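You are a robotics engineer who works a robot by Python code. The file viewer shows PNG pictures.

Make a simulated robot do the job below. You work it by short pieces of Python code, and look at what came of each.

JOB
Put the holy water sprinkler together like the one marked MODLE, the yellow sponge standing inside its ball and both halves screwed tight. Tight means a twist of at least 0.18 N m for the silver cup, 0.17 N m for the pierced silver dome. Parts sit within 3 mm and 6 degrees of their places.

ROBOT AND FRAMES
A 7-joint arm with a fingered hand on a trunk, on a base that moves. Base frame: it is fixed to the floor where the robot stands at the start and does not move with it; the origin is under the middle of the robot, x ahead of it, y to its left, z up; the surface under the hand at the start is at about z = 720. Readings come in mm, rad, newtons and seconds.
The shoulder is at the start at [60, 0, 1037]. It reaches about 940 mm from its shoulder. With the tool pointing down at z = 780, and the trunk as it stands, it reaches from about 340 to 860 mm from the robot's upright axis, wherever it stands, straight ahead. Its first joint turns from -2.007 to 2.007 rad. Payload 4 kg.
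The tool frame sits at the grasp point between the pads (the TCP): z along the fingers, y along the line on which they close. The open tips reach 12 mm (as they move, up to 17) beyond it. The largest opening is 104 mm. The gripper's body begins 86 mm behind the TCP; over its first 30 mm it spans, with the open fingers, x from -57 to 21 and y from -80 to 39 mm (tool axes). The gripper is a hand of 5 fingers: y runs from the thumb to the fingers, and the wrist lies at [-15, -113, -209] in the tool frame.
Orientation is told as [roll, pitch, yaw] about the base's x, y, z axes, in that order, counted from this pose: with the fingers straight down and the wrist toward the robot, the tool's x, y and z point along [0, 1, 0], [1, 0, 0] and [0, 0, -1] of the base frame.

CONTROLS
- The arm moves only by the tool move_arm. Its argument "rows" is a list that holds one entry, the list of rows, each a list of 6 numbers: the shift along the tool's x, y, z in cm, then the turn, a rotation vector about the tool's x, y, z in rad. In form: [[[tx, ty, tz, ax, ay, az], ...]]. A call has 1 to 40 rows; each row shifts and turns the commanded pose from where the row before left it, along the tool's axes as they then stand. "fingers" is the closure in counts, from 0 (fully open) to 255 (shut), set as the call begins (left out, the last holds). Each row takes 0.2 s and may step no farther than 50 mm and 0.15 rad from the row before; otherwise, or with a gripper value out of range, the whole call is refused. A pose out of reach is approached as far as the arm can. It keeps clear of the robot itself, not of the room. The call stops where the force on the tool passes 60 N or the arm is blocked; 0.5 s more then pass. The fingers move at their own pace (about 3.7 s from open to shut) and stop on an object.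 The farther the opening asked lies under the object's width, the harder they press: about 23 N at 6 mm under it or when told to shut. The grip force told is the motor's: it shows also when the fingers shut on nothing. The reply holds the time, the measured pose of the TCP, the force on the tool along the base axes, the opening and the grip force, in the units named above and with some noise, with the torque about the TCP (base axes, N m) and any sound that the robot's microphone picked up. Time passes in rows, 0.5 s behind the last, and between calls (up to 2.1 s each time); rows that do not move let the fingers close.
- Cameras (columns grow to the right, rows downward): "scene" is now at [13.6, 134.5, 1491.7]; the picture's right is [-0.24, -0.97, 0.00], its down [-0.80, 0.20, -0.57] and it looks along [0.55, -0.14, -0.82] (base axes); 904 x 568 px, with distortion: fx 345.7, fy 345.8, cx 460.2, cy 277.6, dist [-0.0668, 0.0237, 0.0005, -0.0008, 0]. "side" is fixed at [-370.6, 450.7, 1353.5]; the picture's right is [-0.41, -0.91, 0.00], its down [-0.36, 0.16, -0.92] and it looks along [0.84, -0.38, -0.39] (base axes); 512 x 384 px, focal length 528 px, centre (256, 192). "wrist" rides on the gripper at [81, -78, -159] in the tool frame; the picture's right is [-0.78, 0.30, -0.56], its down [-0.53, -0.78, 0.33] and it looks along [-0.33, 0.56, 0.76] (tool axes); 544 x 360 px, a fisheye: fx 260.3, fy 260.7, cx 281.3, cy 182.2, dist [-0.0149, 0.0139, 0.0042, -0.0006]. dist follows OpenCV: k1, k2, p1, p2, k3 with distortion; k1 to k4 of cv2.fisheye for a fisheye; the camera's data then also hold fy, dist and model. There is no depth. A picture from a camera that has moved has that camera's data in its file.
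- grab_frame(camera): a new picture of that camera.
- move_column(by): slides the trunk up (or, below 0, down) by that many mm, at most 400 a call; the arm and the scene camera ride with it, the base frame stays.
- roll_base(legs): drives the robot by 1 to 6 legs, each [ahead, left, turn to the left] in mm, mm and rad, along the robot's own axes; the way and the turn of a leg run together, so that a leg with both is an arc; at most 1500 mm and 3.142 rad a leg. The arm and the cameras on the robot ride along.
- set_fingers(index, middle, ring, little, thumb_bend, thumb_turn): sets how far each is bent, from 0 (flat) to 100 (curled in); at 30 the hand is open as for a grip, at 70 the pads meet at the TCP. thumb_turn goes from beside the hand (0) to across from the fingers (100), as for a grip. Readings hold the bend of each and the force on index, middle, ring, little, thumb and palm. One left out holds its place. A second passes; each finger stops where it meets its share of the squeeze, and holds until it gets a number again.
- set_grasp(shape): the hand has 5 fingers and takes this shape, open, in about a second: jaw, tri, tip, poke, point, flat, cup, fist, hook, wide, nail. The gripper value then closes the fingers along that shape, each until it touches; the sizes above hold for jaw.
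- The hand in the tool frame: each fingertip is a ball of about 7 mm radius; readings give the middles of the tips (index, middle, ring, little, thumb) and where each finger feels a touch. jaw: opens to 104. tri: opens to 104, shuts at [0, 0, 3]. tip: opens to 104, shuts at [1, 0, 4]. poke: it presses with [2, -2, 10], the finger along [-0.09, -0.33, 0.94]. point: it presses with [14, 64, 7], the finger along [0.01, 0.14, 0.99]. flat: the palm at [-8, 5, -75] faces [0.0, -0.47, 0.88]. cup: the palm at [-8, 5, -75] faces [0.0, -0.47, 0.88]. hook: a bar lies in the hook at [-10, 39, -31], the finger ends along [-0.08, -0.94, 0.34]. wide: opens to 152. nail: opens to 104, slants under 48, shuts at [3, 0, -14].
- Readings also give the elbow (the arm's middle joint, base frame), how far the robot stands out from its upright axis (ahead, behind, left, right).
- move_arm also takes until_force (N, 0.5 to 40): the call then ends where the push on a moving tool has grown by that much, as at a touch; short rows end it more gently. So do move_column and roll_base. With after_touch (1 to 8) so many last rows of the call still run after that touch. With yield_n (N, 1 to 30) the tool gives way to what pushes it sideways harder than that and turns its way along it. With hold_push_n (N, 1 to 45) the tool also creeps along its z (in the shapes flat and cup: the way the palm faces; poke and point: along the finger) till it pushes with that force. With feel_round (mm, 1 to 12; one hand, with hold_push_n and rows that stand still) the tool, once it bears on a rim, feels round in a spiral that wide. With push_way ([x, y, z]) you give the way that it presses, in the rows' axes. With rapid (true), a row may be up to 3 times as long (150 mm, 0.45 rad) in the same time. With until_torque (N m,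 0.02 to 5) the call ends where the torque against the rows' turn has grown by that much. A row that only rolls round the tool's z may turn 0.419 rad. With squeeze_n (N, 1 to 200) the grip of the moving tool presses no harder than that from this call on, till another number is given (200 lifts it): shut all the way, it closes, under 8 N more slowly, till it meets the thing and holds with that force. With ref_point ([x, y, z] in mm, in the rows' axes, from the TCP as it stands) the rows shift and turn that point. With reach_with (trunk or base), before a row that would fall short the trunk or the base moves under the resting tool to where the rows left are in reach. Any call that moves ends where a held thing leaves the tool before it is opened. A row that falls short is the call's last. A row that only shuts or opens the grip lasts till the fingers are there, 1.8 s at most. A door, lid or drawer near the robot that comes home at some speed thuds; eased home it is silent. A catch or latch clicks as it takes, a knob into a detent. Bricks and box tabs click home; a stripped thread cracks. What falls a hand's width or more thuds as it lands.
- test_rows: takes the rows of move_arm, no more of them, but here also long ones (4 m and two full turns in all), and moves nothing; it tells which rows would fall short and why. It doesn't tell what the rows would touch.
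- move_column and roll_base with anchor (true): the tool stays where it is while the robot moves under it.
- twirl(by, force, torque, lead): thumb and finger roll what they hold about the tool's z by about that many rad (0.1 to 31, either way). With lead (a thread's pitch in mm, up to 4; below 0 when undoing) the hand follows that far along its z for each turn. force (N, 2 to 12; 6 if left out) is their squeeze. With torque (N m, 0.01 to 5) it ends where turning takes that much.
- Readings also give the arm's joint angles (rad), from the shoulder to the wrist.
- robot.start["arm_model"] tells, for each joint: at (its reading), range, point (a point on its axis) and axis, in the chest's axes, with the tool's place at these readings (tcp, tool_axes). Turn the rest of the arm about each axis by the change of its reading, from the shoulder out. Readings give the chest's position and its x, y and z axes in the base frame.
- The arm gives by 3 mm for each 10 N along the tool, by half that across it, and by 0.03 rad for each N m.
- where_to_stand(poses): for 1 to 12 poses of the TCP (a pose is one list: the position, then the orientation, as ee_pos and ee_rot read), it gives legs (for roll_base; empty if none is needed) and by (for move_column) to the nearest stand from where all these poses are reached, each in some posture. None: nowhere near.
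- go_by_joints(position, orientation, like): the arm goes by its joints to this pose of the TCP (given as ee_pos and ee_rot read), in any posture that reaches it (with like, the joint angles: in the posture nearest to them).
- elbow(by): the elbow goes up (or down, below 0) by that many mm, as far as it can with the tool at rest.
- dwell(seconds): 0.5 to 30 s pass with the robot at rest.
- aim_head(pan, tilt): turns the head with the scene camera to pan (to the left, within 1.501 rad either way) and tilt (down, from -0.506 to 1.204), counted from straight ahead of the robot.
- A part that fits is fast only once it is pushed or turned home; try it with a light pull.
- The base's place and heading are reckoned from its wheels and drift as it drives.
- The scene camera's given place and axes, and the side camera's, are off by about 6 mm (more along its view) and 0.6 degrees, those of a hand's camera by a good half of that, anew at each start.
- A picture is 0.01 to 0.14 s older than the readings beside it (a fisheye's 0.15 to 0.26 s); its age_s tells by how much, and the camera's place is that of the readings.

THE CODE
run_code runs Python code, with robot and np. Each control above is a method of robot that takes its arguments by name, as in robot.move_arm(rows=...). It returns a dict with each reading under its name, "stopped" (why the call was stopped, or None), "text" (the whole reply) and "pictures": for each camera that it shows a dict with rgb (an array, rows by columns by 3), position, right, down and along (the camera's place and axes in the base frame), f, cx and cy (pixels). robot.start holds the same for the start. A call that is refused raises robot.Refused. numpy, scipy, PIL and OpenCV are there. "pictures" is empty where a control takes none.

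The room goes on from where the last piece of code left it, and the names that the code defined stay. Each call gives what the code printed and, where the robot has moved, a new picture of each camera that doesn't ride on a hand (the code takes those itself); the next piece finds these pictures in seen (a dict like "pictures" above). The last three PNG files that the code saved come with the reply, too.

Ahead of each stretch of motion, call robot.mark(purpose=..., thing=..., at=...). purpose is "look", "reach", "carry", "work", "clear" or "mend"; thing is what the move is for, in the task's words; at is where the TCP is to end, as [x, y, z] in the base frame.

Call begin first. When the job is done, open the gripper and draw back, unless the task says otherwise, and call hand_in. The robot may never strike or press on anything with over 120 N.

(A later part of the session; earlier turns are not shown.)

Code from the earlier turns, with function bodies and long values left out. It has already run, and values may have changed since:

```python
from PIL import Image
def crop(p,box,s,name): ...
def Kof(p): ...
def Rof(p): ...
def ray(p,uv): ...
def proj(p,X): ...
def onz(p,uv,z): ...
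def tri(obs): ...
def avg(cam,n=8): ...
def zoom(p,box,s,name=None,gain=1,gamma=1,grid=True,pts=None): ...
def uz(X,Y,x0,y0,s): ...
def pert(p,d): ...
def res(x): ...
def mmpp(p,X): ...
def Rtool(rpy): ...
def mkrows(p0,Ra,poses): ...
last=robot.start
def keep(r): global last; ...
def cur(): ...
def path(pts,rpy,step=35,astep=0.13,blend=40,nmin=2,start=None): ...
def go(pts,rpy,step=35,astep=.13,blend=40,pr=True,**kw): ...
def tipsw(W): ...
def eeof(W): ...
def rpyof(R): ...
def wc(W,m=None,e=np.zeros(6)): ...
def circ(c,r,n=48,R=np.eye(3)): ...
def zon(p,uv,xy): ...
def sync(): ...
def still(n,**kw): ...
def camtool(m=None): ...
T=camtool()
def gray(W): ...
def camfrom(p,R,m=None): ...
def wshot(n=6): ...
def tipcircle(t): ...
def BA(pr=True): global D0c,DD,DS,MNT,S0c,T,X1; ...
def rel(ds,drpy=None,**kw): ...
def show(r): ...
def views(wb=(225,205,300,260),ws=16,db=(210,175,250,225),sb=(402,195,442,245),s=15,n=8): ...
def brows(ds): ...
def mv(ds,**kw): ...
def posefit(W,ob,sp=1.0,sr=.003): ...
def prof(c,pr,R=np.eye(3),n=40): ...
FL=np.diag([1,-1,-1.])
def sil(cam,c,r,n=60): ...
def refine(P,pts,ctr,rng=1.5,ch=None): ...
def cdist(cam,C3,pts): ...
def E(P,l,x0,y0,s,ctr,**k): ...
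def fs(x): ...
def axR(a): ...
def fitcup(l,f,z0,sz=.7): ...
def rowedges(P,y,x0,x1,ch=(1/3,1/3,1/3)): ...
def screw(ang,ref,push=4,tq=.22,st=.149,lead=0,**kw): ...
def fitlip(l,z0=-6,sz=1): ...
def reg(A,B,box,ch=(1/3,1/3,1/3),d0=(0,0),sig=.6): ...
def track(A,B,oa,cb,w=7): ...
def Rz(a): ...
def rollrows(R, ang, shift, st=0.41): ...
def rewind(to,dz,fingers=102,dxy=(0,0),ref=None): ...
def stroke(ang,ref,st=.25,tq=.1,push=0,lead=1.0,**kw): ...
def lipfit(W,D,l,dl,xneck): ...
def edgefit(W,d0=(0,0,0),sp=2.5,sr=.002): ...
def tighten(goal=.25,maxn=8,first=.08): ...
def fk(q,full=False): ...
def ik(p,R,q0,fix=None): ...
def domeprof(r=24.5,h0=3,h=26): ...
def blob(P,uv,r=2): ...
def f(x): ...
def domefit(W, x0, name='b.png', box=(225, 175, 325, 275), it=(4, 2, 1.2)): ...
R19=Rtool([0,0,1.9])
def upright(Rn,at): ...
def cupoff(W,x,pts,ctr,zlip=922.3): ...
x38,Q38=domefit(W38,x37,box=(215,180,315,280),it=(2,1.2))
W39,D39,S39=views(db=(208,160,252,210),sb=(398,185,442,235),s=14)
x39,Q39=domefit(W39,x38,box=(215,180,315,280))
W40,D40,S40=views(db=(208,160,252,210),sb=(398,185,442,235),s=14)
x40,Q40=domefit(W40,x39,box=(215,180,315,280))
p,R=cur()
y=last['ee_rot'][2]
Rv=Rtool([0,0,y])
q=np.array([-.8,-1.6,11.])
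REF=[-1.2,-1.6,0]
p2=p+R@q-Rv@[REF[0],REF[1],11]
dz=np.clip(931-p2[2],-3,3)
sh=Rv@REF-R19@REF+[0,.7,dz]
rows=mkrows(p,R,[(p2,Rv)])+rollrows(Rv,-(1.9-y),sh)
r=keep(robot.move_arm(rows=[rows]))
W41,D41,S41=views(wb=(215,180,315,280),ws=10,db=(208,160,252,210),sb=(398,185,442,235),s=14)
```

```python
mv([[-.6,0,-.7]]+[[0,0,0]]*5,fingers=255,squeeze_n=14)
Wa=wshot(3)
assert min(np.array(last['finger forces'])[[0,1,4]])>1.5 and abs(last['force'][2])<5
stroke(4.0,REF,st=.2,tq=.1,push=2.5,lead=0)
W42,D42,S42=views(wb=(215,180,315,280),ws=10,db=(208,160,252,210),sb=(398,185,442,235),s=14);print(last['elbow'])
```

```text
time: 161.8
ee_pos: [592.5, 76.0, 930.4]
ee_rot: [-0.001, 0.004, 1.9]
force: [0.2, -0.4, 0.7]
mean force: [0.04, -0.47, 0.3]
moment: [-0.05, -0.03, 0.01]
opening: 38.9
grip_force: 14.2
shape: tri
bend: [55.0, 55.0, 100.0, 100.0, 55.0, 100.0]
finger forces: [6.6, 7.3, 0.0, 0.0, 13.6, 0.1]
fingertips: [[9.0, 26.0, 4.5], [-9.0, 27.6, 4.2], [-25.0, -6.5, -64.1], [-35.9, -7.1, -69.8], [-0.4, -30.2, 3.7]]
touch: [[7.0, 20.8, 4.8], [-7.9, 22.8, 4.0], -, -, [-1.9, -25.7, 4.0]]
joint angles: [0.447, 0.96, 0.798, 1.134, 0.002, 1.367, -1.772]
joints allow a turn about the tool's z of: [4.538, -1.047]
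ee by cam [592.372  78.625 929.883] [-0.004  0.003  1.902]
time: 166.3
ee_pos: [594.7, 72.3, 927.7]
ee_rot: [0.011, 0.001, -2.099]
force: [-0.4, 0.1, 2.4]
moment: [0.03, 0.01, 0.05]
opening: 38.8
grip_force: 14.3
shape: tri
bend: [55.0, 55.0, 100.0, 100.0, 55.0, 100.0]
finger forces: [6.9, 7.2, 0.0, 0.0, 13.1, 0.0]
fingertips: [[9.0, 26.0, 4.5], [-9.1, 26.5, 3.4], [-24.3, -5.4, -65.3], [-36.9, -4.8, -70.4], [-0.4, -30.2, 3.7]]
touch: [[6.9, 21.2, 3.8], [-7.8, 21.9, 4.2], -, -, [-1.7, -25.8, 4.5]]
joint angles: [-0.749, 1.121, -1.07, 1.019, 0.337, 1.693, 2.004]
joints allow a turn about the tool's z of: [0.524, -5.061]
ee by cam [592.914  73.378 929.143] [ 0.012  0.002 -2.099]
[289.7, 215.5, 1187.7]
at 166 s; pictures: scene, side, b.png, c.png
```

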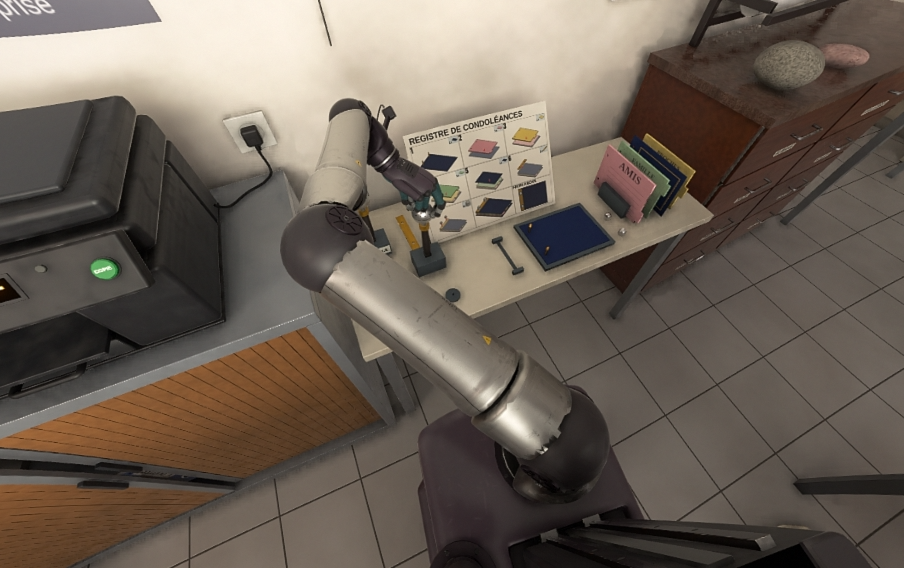

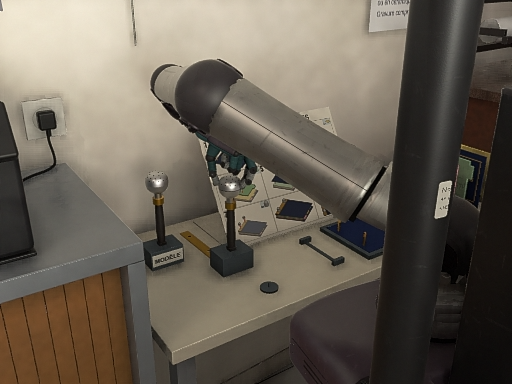

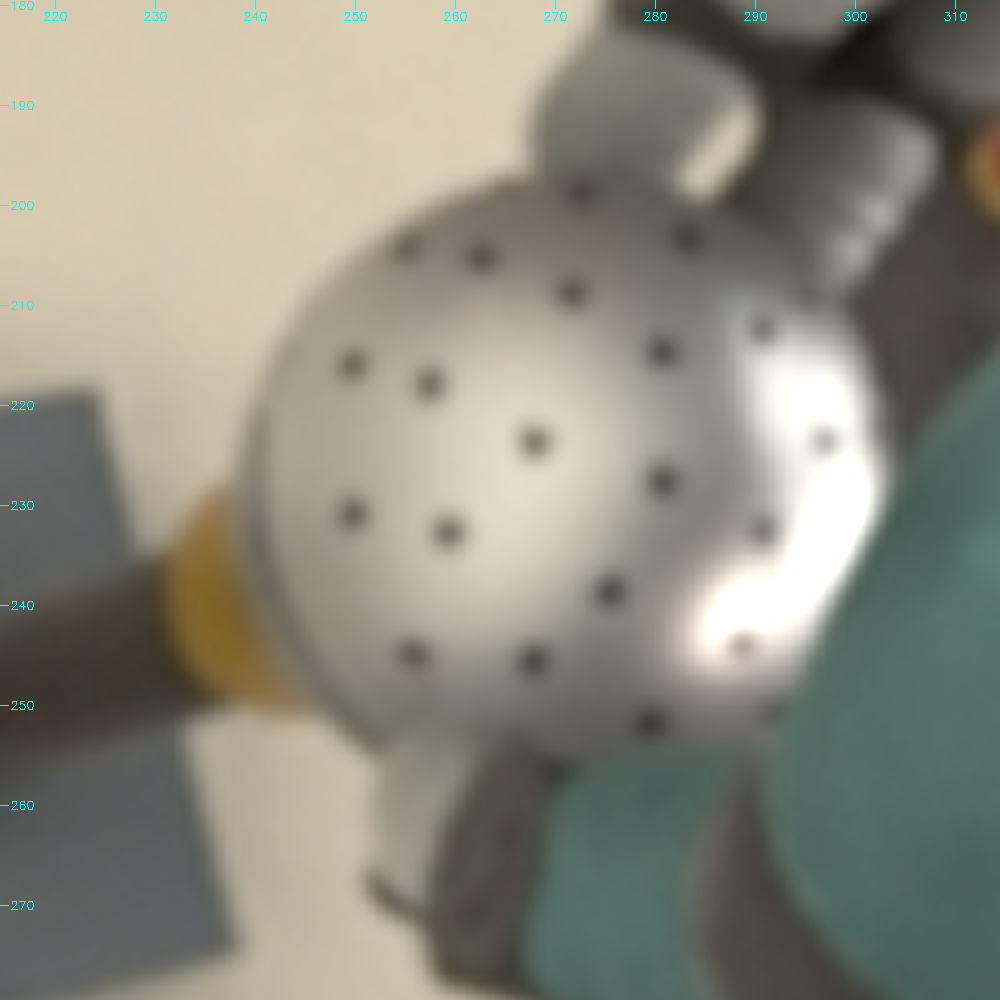

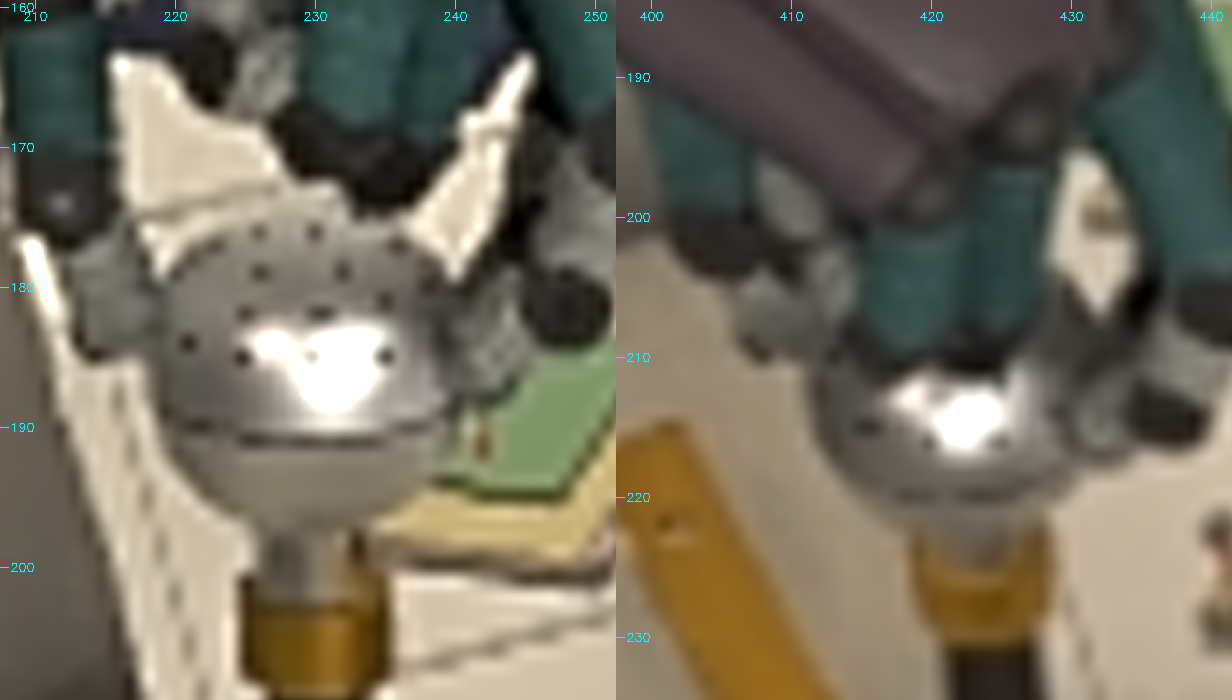

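```python
rewind(1.9,1.0,fingers=98,dxy=(-.5,0))
W43,D43,S43=views(wb=(215,180,315,280),ws=10,db=(208,160,252,210),sb=(398,185,442,235),s=14)
zoom(W43,(215,180,315,280),10,'b.png',gain=1.9,gamma=.75,pts=proj(T,prof([0,-1.8,9.3],[(25,0),(7.69,26.3)],FL)))
Image.fromarray(np.hstack([zoom(W,(222,205,262,265),14,gain=2.1) for W in (W39,W41,W43)])).save('a.png')
```

```text
65.1 [0.1, 0.1, 0.0, 0.0, 0.0, 0.1]
time: 172.0
ee_pos: [592.0, 76.0, 927.7]
ee_rot: [0.002, 0.002, 1.901]
force: [-0.9, -0.4, 0.7]
moment: [0.04, 0.02, 0.03]
opening: 65.1
grip_force: 0.0
shape: tri
bend: [45.0, 45.0, 95.0, 96.0, 45.0, 100.0]
finger forces: [0.0, 0.0, 0.0, 0.0, 0.0, 0.0]
fingertips: [[8.9, 38.4, 4.2], [-9.0, 40.1, 4.0], [-24.8, -7.3, -55.7], [-37.3, -7.9, -61.3], [-0.2, -40.0, 3.7]]
joint angles: [0.321, 0.89, 0.524, 1.133, 0.223, 1.381, -1.901]
joints allow a turn about the tool's z of: [4.538, -1.222]
ee by cam [592.39   78.083 927.269] [0.002 0.002 1.902]
at 172 s; pictures: scene, side, c.png, b.png, a.png
```

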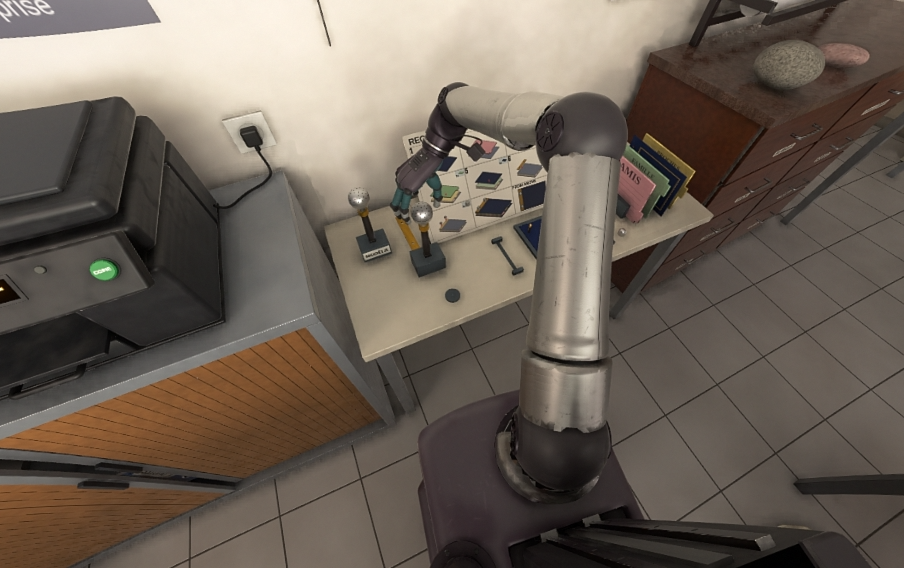

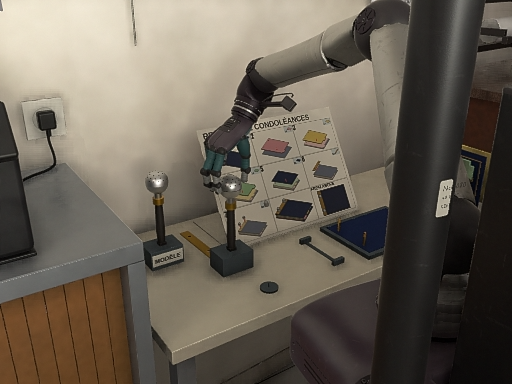

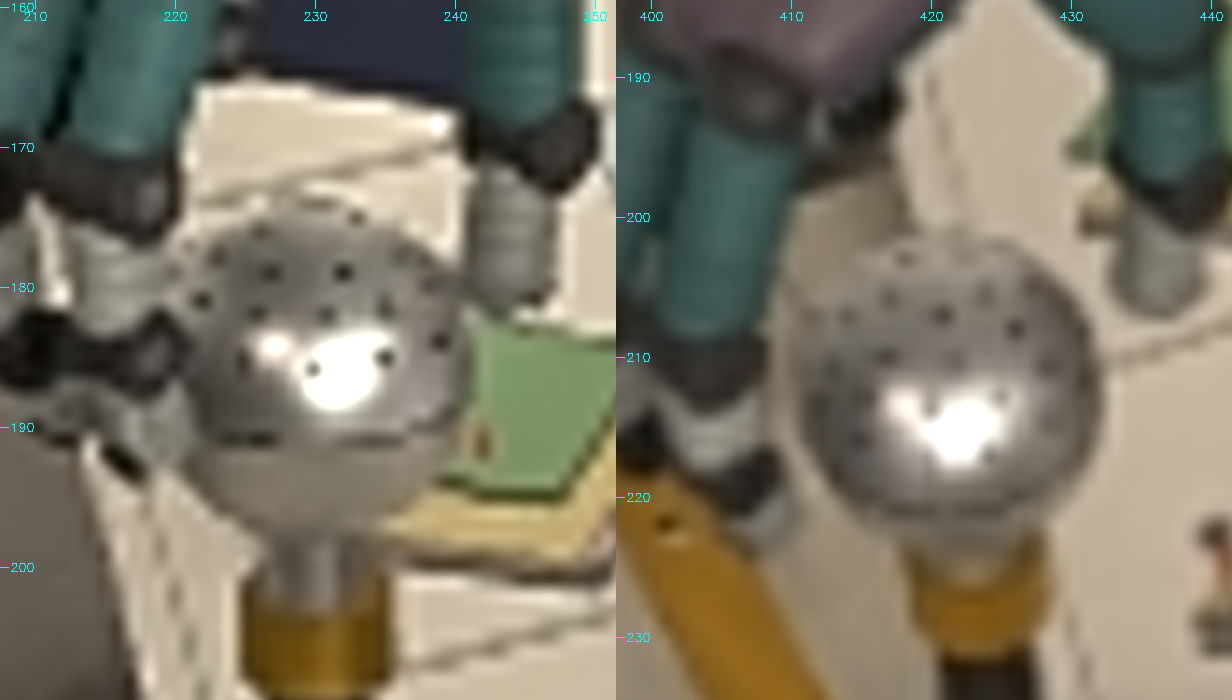

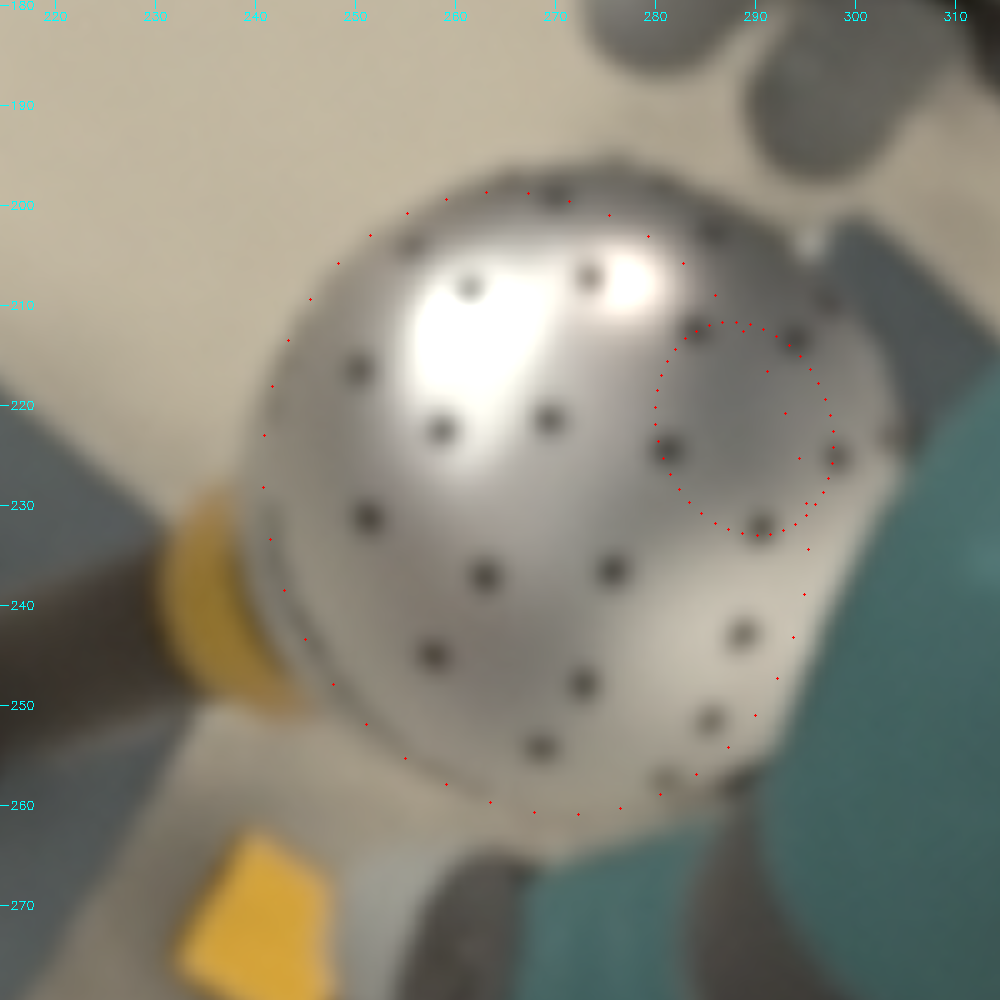

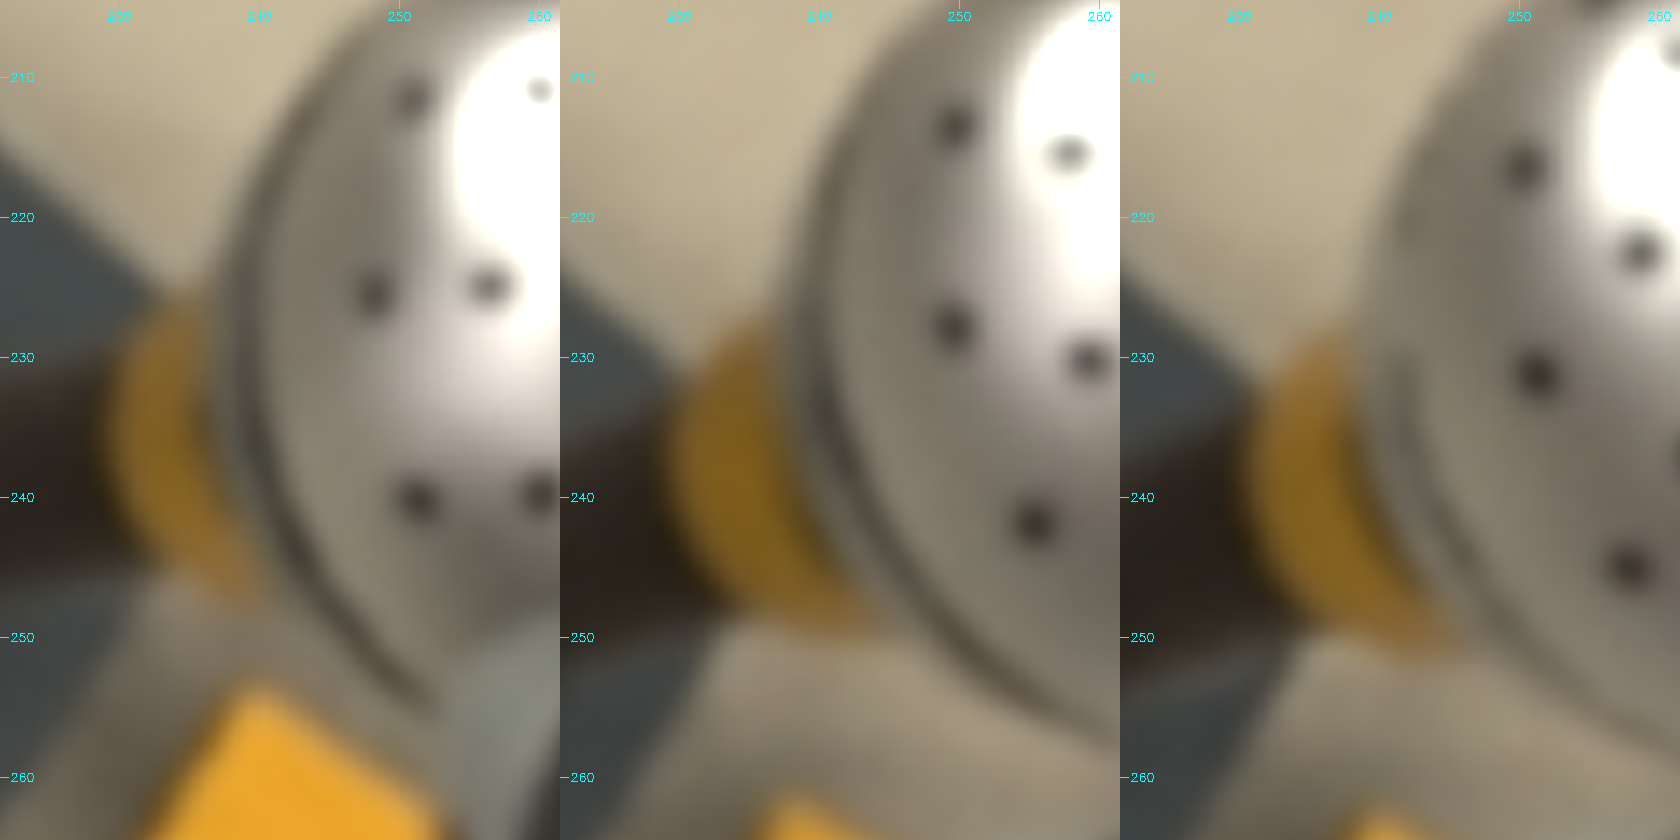

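```python
mv([[0,0,1.2]]+[[0,0,0]]*5,fingers=255,squeeze_n=16)
Wa=wshot(3)
assert min(np.array(last['finger forces'])[[0,1,4]])>1.5 and abs(last['force'][2])<5
stroke(3.85,REF,st=.175,tq=.11,push=2.5,lead=0)
W44,D44,S44=views(wb=(215,180,315,280),ws=10,db=(208,160,252,210),sb=(398,185,442,235),s=14);print(last['elbow'])
```

```text
time: 173.8
ee_pos: [592.3, 75.4, 928.5]
ee_rot: [0.002, 0.002, 1.901]
force: [0.5, -1.1, 0.1]
mean force: [-0.1, -0.1, 0.08]
moment: [-0.03, 0.04, 0.01]
opening: 39.7
grip_force: 16.2
shape: tri
bend: [55.0, 55.0, 98.0, 99.0, 55.0, 100.0]
finger forces: [7.3, 7.0, 0.0, 0.1, 14.3, 0.1]
fingertips: [[9.1, 25.9, 3.8], [-8.5, 27.4, 4.1], [-25.3, -7.4, -60.1], [-36.5, -7.0, -66.2], [-0.4, -29.5, 3.3]]
touch: [[7.7, 22.3, 4.1], [-6.2, 21.6, 3.4], -, -, [0.5, -24.5, 3.3]]
joint angles: [0.321, 0.887, 0.524, 1.133, 0.223, 1.382, -1.899]
joints allow a turn about the tool's z of: [4.538, -1.047]
ee by cam [594.005  79.342 928.51 ] [0.    0.002 1.901]
time: 178.9
ee_pos: [594.7, 74.0, 928.5]
ee_rot: [0.01, -0.002, -1.948]
force: [-0.3, 0.1, 2.9]
moment: [-0.01, 0.01, 0.03]
opening: 39.4
grip_force: 16.1
shape: tri
bend: [55.0, 55.0, 100.0, 100.0, 55.0, 100.0]
finger forces: [7.5, 7.5, 0.0, 0.0, 15.2, 0.1]
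fingertips: [[9.1, 25.9, 3.8], [-8.1, 25.9, 4.7], [-25.2, -3.9, -66.6], [-36.9, -5.6, -70.9], [-0.4, -29.5, 3.3]]
touch: [[8.7, 21.6, 3.9], [-5.9, 21.7, 3.8], -, -, [1.2, -25.9, 2.9]]
joint angles: [-0.836, 1.173, -1.225, 1.094, 0.428, 1.611, 1.808]
joints allow a turn about the tool's z of: [0.698, -4.887]
ee by cam [593.515  73.641 927.133] [ 0.009 -0.002 -1.947]
[278.5, 239.1, 1171.2]
at 179 s; pictures: scene, side, b.png, c.png
```

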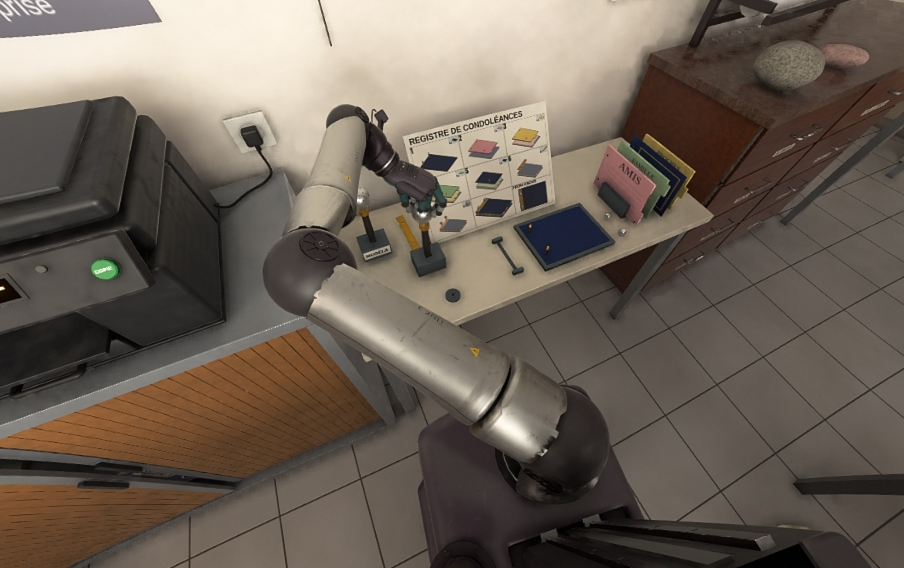

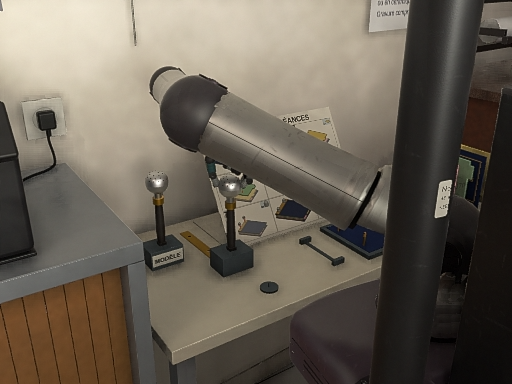

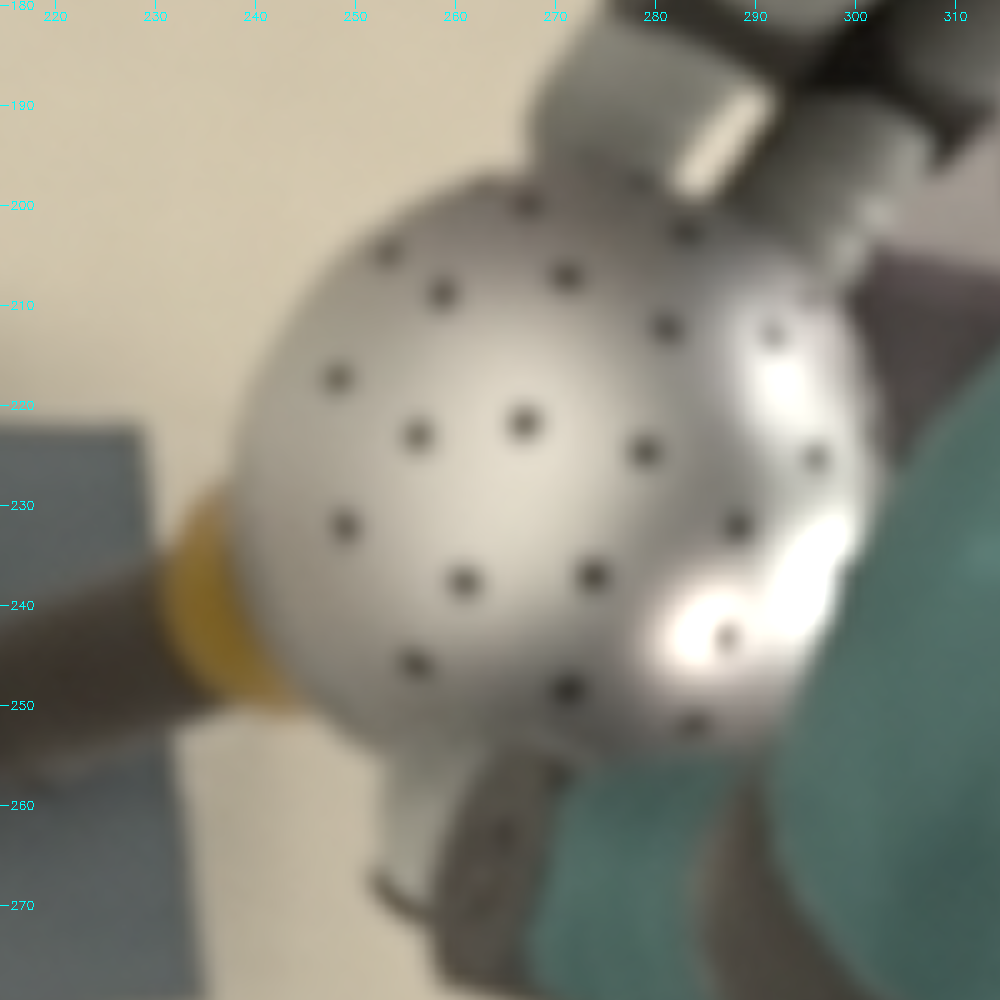

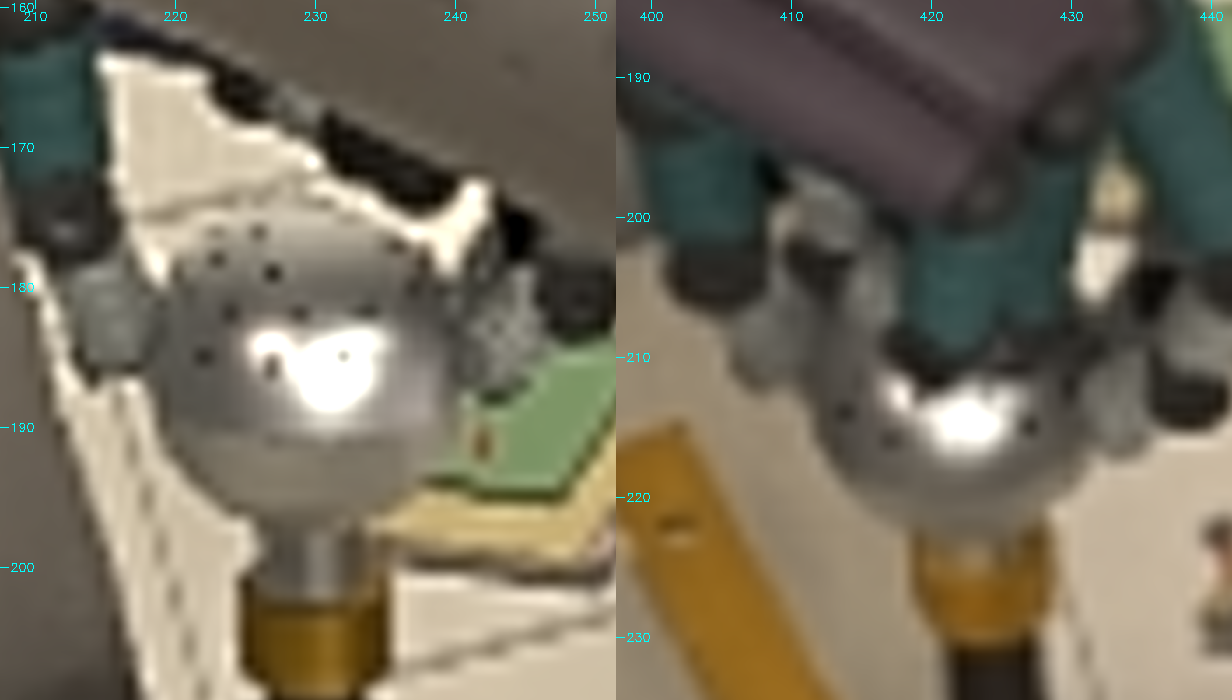

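```python
rewind(1.6,1.8,fingers=98,dxy=(-.8,0))
W45=wshot()
zoom(W45,(215,180,315,280),10,'a.png',gain=1.9,gamma=.75,pts=proj(T,prof([0,-1.8,9.3],[(25,0),(7.69,26.3)],FL)))
zz=(last['ee_pos'][2]+W45['ee'][0][2])/2;assert 924<zz<932
mv([[0,0,float(np.clip(928.3-zz,-2,2))]]+[[0,0,0]]*5,fingers=255,squeeze_n=16)
assert min(np.array(last['finger forces'])[[0,1,4]])>1.5 and abs(last['force'][2])<5
stroke(3.2,REF,st=.16,tq=.11,push=0,lead=1)
W46,D46,S46=views(wb=(215,180,315,280),ws=10,db=(208,160,252,210),sb=(398,185,442,235),s=14);print(last['elbow'])
```

```text
64.7 [0.1, 0.0, 0.0, 0.1, 0.1, 0.0]
time: 184.2
ee_pos: [592.7, 75.5, 928.1]
ee_rot: [-0.002, 0.003, 1.593]
force: [-0.4, -0.1, 0.0]
moment: [0.02, 0.0, 0.03]
opening: 64.8
grip_force: 0.0
shape: tri
bend: [45.0, 45.0, 95.0, 96.0, 45.0, 100.0]
finger forces: [0.1, 0.0, 0.0, 0.0, 0.0, 0.0]
fingertips: [[8.6, 38.5, 4.1], [-8.0, 40.3, 3.9], [-24.6, -6.5, -54.9], [-36.5, -7.8, -62.0], [0.2, -39.9, 3.0]]
joint angles: [0.237, 0.757, 0.281, 1.295, 0.489, 1.189, -1.826]
joints allow a turn about the tool's z of: [4.189, -1.571]
ee by cam [592.558  78.649 927.535] [0.002 0.004 1.594]
time: 187.0
ee_pos: [592.7, 76.0, 928.3]
ee_rot: [-0.002, 0.005, 1.593]
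force: [-0.3, -1.4, 0.5]
mean force: [-0.04, -0.21, 0.13]
moment: [-0.06, -0.01, -0.05]
opening: 38.3
grip_force: 15.7
shape: tri
bend: [56.0, 56.0, 100.0, 100.0, 55.0, 100.0]
finger forces: [6.6, 9.0, 0.0, 0.0, 15.5, 0.1]
fingertips: [[8.5, 25.0, 3.5], [-9.4, 25.5, 3.8], [-25.5, -5.1, -65.2], [-37.2, -7.2, -70.3], [-0.7, -30.6, 3.2]]
touch: [[6.8, 21.1, 5.0], [-8.0, 20.6, 4.0], -, -, [-0.8, -26.0, 3.9]]
joint angles: [0.236, 0.757, 0.281, 1.295, 0.487, 1.187, -1.824]
joints allow a turn about the tool's z of: [4.189, -1.396]
time: 188.7
ee_pos: [595.7, 77.9, 930.9]
ee_rot: [0.003, 0.007, 0.853]
force: [0.0, 1.1, 5.0]
moment: [-0.03, 0.05, 0.0]
opening: 36.7
grip_force: 16.2
shape: tri
bend: [58.0, 57.0, 100.0, 100.0, 55.0, 99.0]
finger forces: [6.8, 7.1, 0.1, 0.1, 14.8, 0.1]
fingertips: [[8.8, 23.4, 3.0], [-9.2, 23.6, 3.8], [-25.3, -4.3, -65.8], [-37.4, -6.4, -70.7], [1.8, -30.9, 3.1]]
touch: [[7.1, 19.0, 4.7], [-7.6, 20.8, 5.8], -, -, [1.1, -25.7, 4.3]]
joint angles: [0.18, 0.55, 0.195, 1.621, 0.654, 0.656, -1.349]
joints allow a turn about the tool's z of: [3.316, -2.094]
stopped in row 7: the torque grew by the amount asked; the commanded pose is now the measured one
ee by cam [596.316  79.691 929.705] [0.002 0.006 0.854]
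[240.0, -34.4, 1337.2]
at 189 s; pictures: scene, side, a.png, b.png, c.png
```

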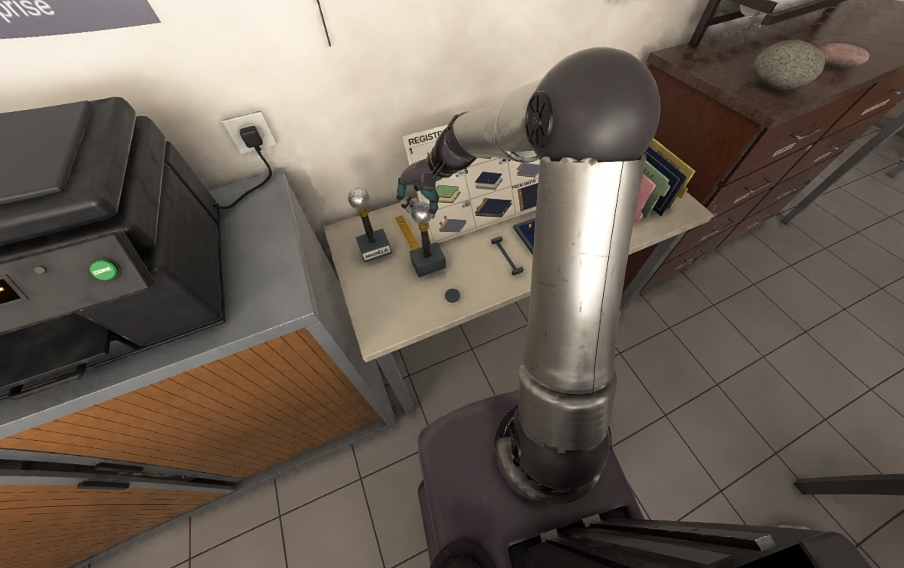

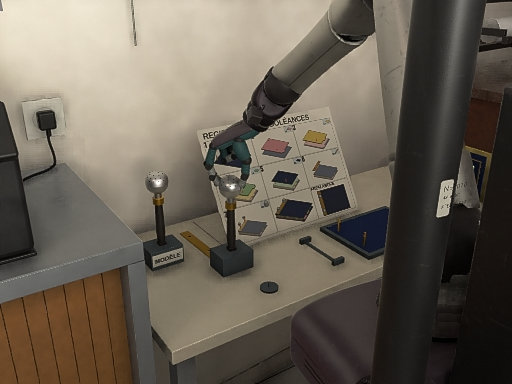

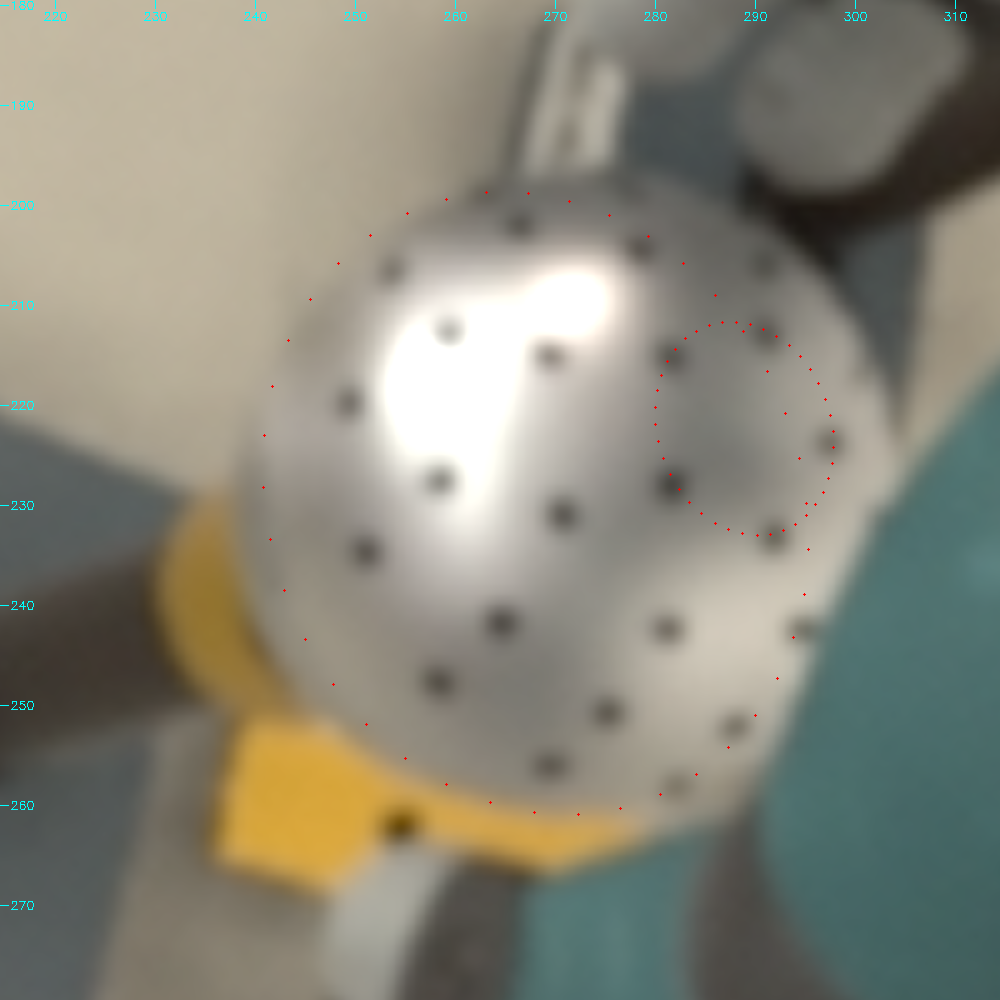

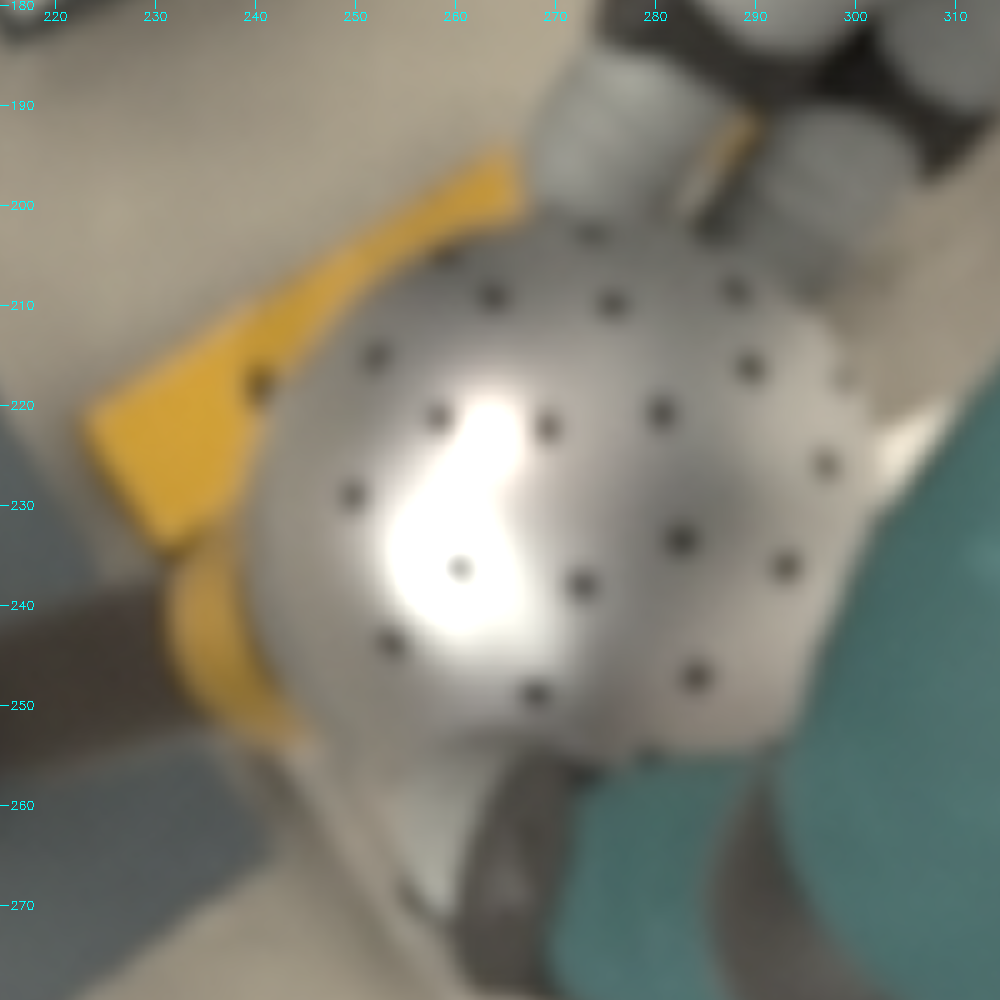

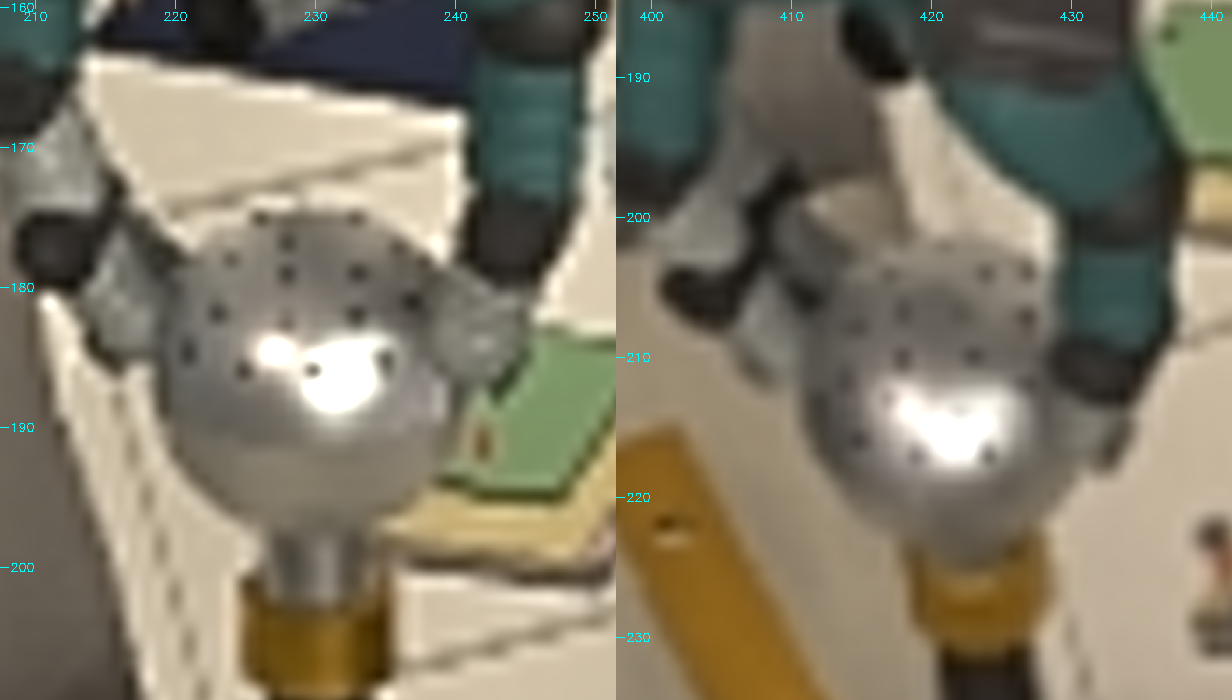

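```python
p,R=cur()
rows=[[float(v) for v in np.r_[R.T@np.array([-.5,-.4,-.4])/10,0,0,.03]]]*3
r=keep(robot.move_arm(rows=[rows],ref_point=[float(v) for v in REF],until_torque=.33,squeeze_n=200));show(r)
if r['moment'][2]<.24 and not r['stopped']: tighten(goal=.24,maxn=4,first=.07)
W47,D47,S47=views(wb=(215,180,315,280),ws=10,db=(208,160,252,210),sb=(398,185,442,235),s=14);show(last)
```

```text
time: 189.7
ee_pos: [593.2, 76.7, 929.6]
ee_rot: [0.004, 0.006, 0.773]
force: [-0.9, 1.3, 9.7]
moment: [0.03, -0.03, 0.12]
opening: 33.7
grip_force: 23.2
shape: tri
bend: [58.0, 56.0, 100.0, 100.0, 55.0, 100.0]
finger forces: [10.8, 14.1, 0.1, 0.1, 22.9, 0.0]
fingertips: [[8.8, 23.6, 4.2], [-7.4, 24.3, 5.0], [-25.3, -4.3, -65.8], [-37.4, -6.4, -70.7], [0.3, -28.9, 3.6]]
touch: [[7.4, 19.0, 5.2], [-7.6, 21.3, 5.5], -, -, [0.8, -25.3, 4.5]]
joint angles: [0.162, 0.532, 0.178, 1.651, 0.663, 0.604, -1.288]
joints allow a turn about the tool's z of: [3.316, -2.269]
[0.002, -0.001, 0.708] [592.9, 77.2, 929.7] [-0.02, 0.0, 0.18] [-0.8, 1.5, 7.5] [10.2, 13.5, 0.0, 0.0, 22.6, 0.0] None []
[0.003, 0.002, 0.67] [592.8, 77.6, 930.9] [0.03, 0.01, 0.26] [-1.5, 1.6, 6.3] [10.0, 12.9, 0.0, 0.1, 22.0, 0.0] None []
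ee by cam [594.426  80.173 931.018] [0.003 0.001 0.67 ]
time: 191.4
ee_pos: [592.8, 77.6, 930.9]
ee_rot: [0.003, 0.002, 0.67]
force: [-1.5, 1.6, 6.3]
moment: [0.03, 0.01, 0.26]
opening: 32.8
grip_force: 23.0
shape: tri
bend: [59.0, 56.0, 100.0, 100.0, 58.0, 100.0]
finger forces: [10.0, 12.9, 0.0, 0.1, 22.0, 0.0]
fingertips: [[9.3, 21.8, 2.4], [-9.2, 25.2, 3.1], [-25.3, -4.3, -65.8], [-37.4, -6.4, -70.7], [-1.8, -29.5, 2.4]]
touch: [[7.2, 19.7, 5.5], [-9.1, 20.5, 6.2], -, -, [-1.3, -24.2, 4.5]]
joint angles: [0.124, 0.506, 0.147, 1.688, 0.67, 0.531, -1.196]
joints allow a turn about the tool's z of: [3.142, -2.269]
at 191 s; pictures: scene, side, b.png, c.png
```

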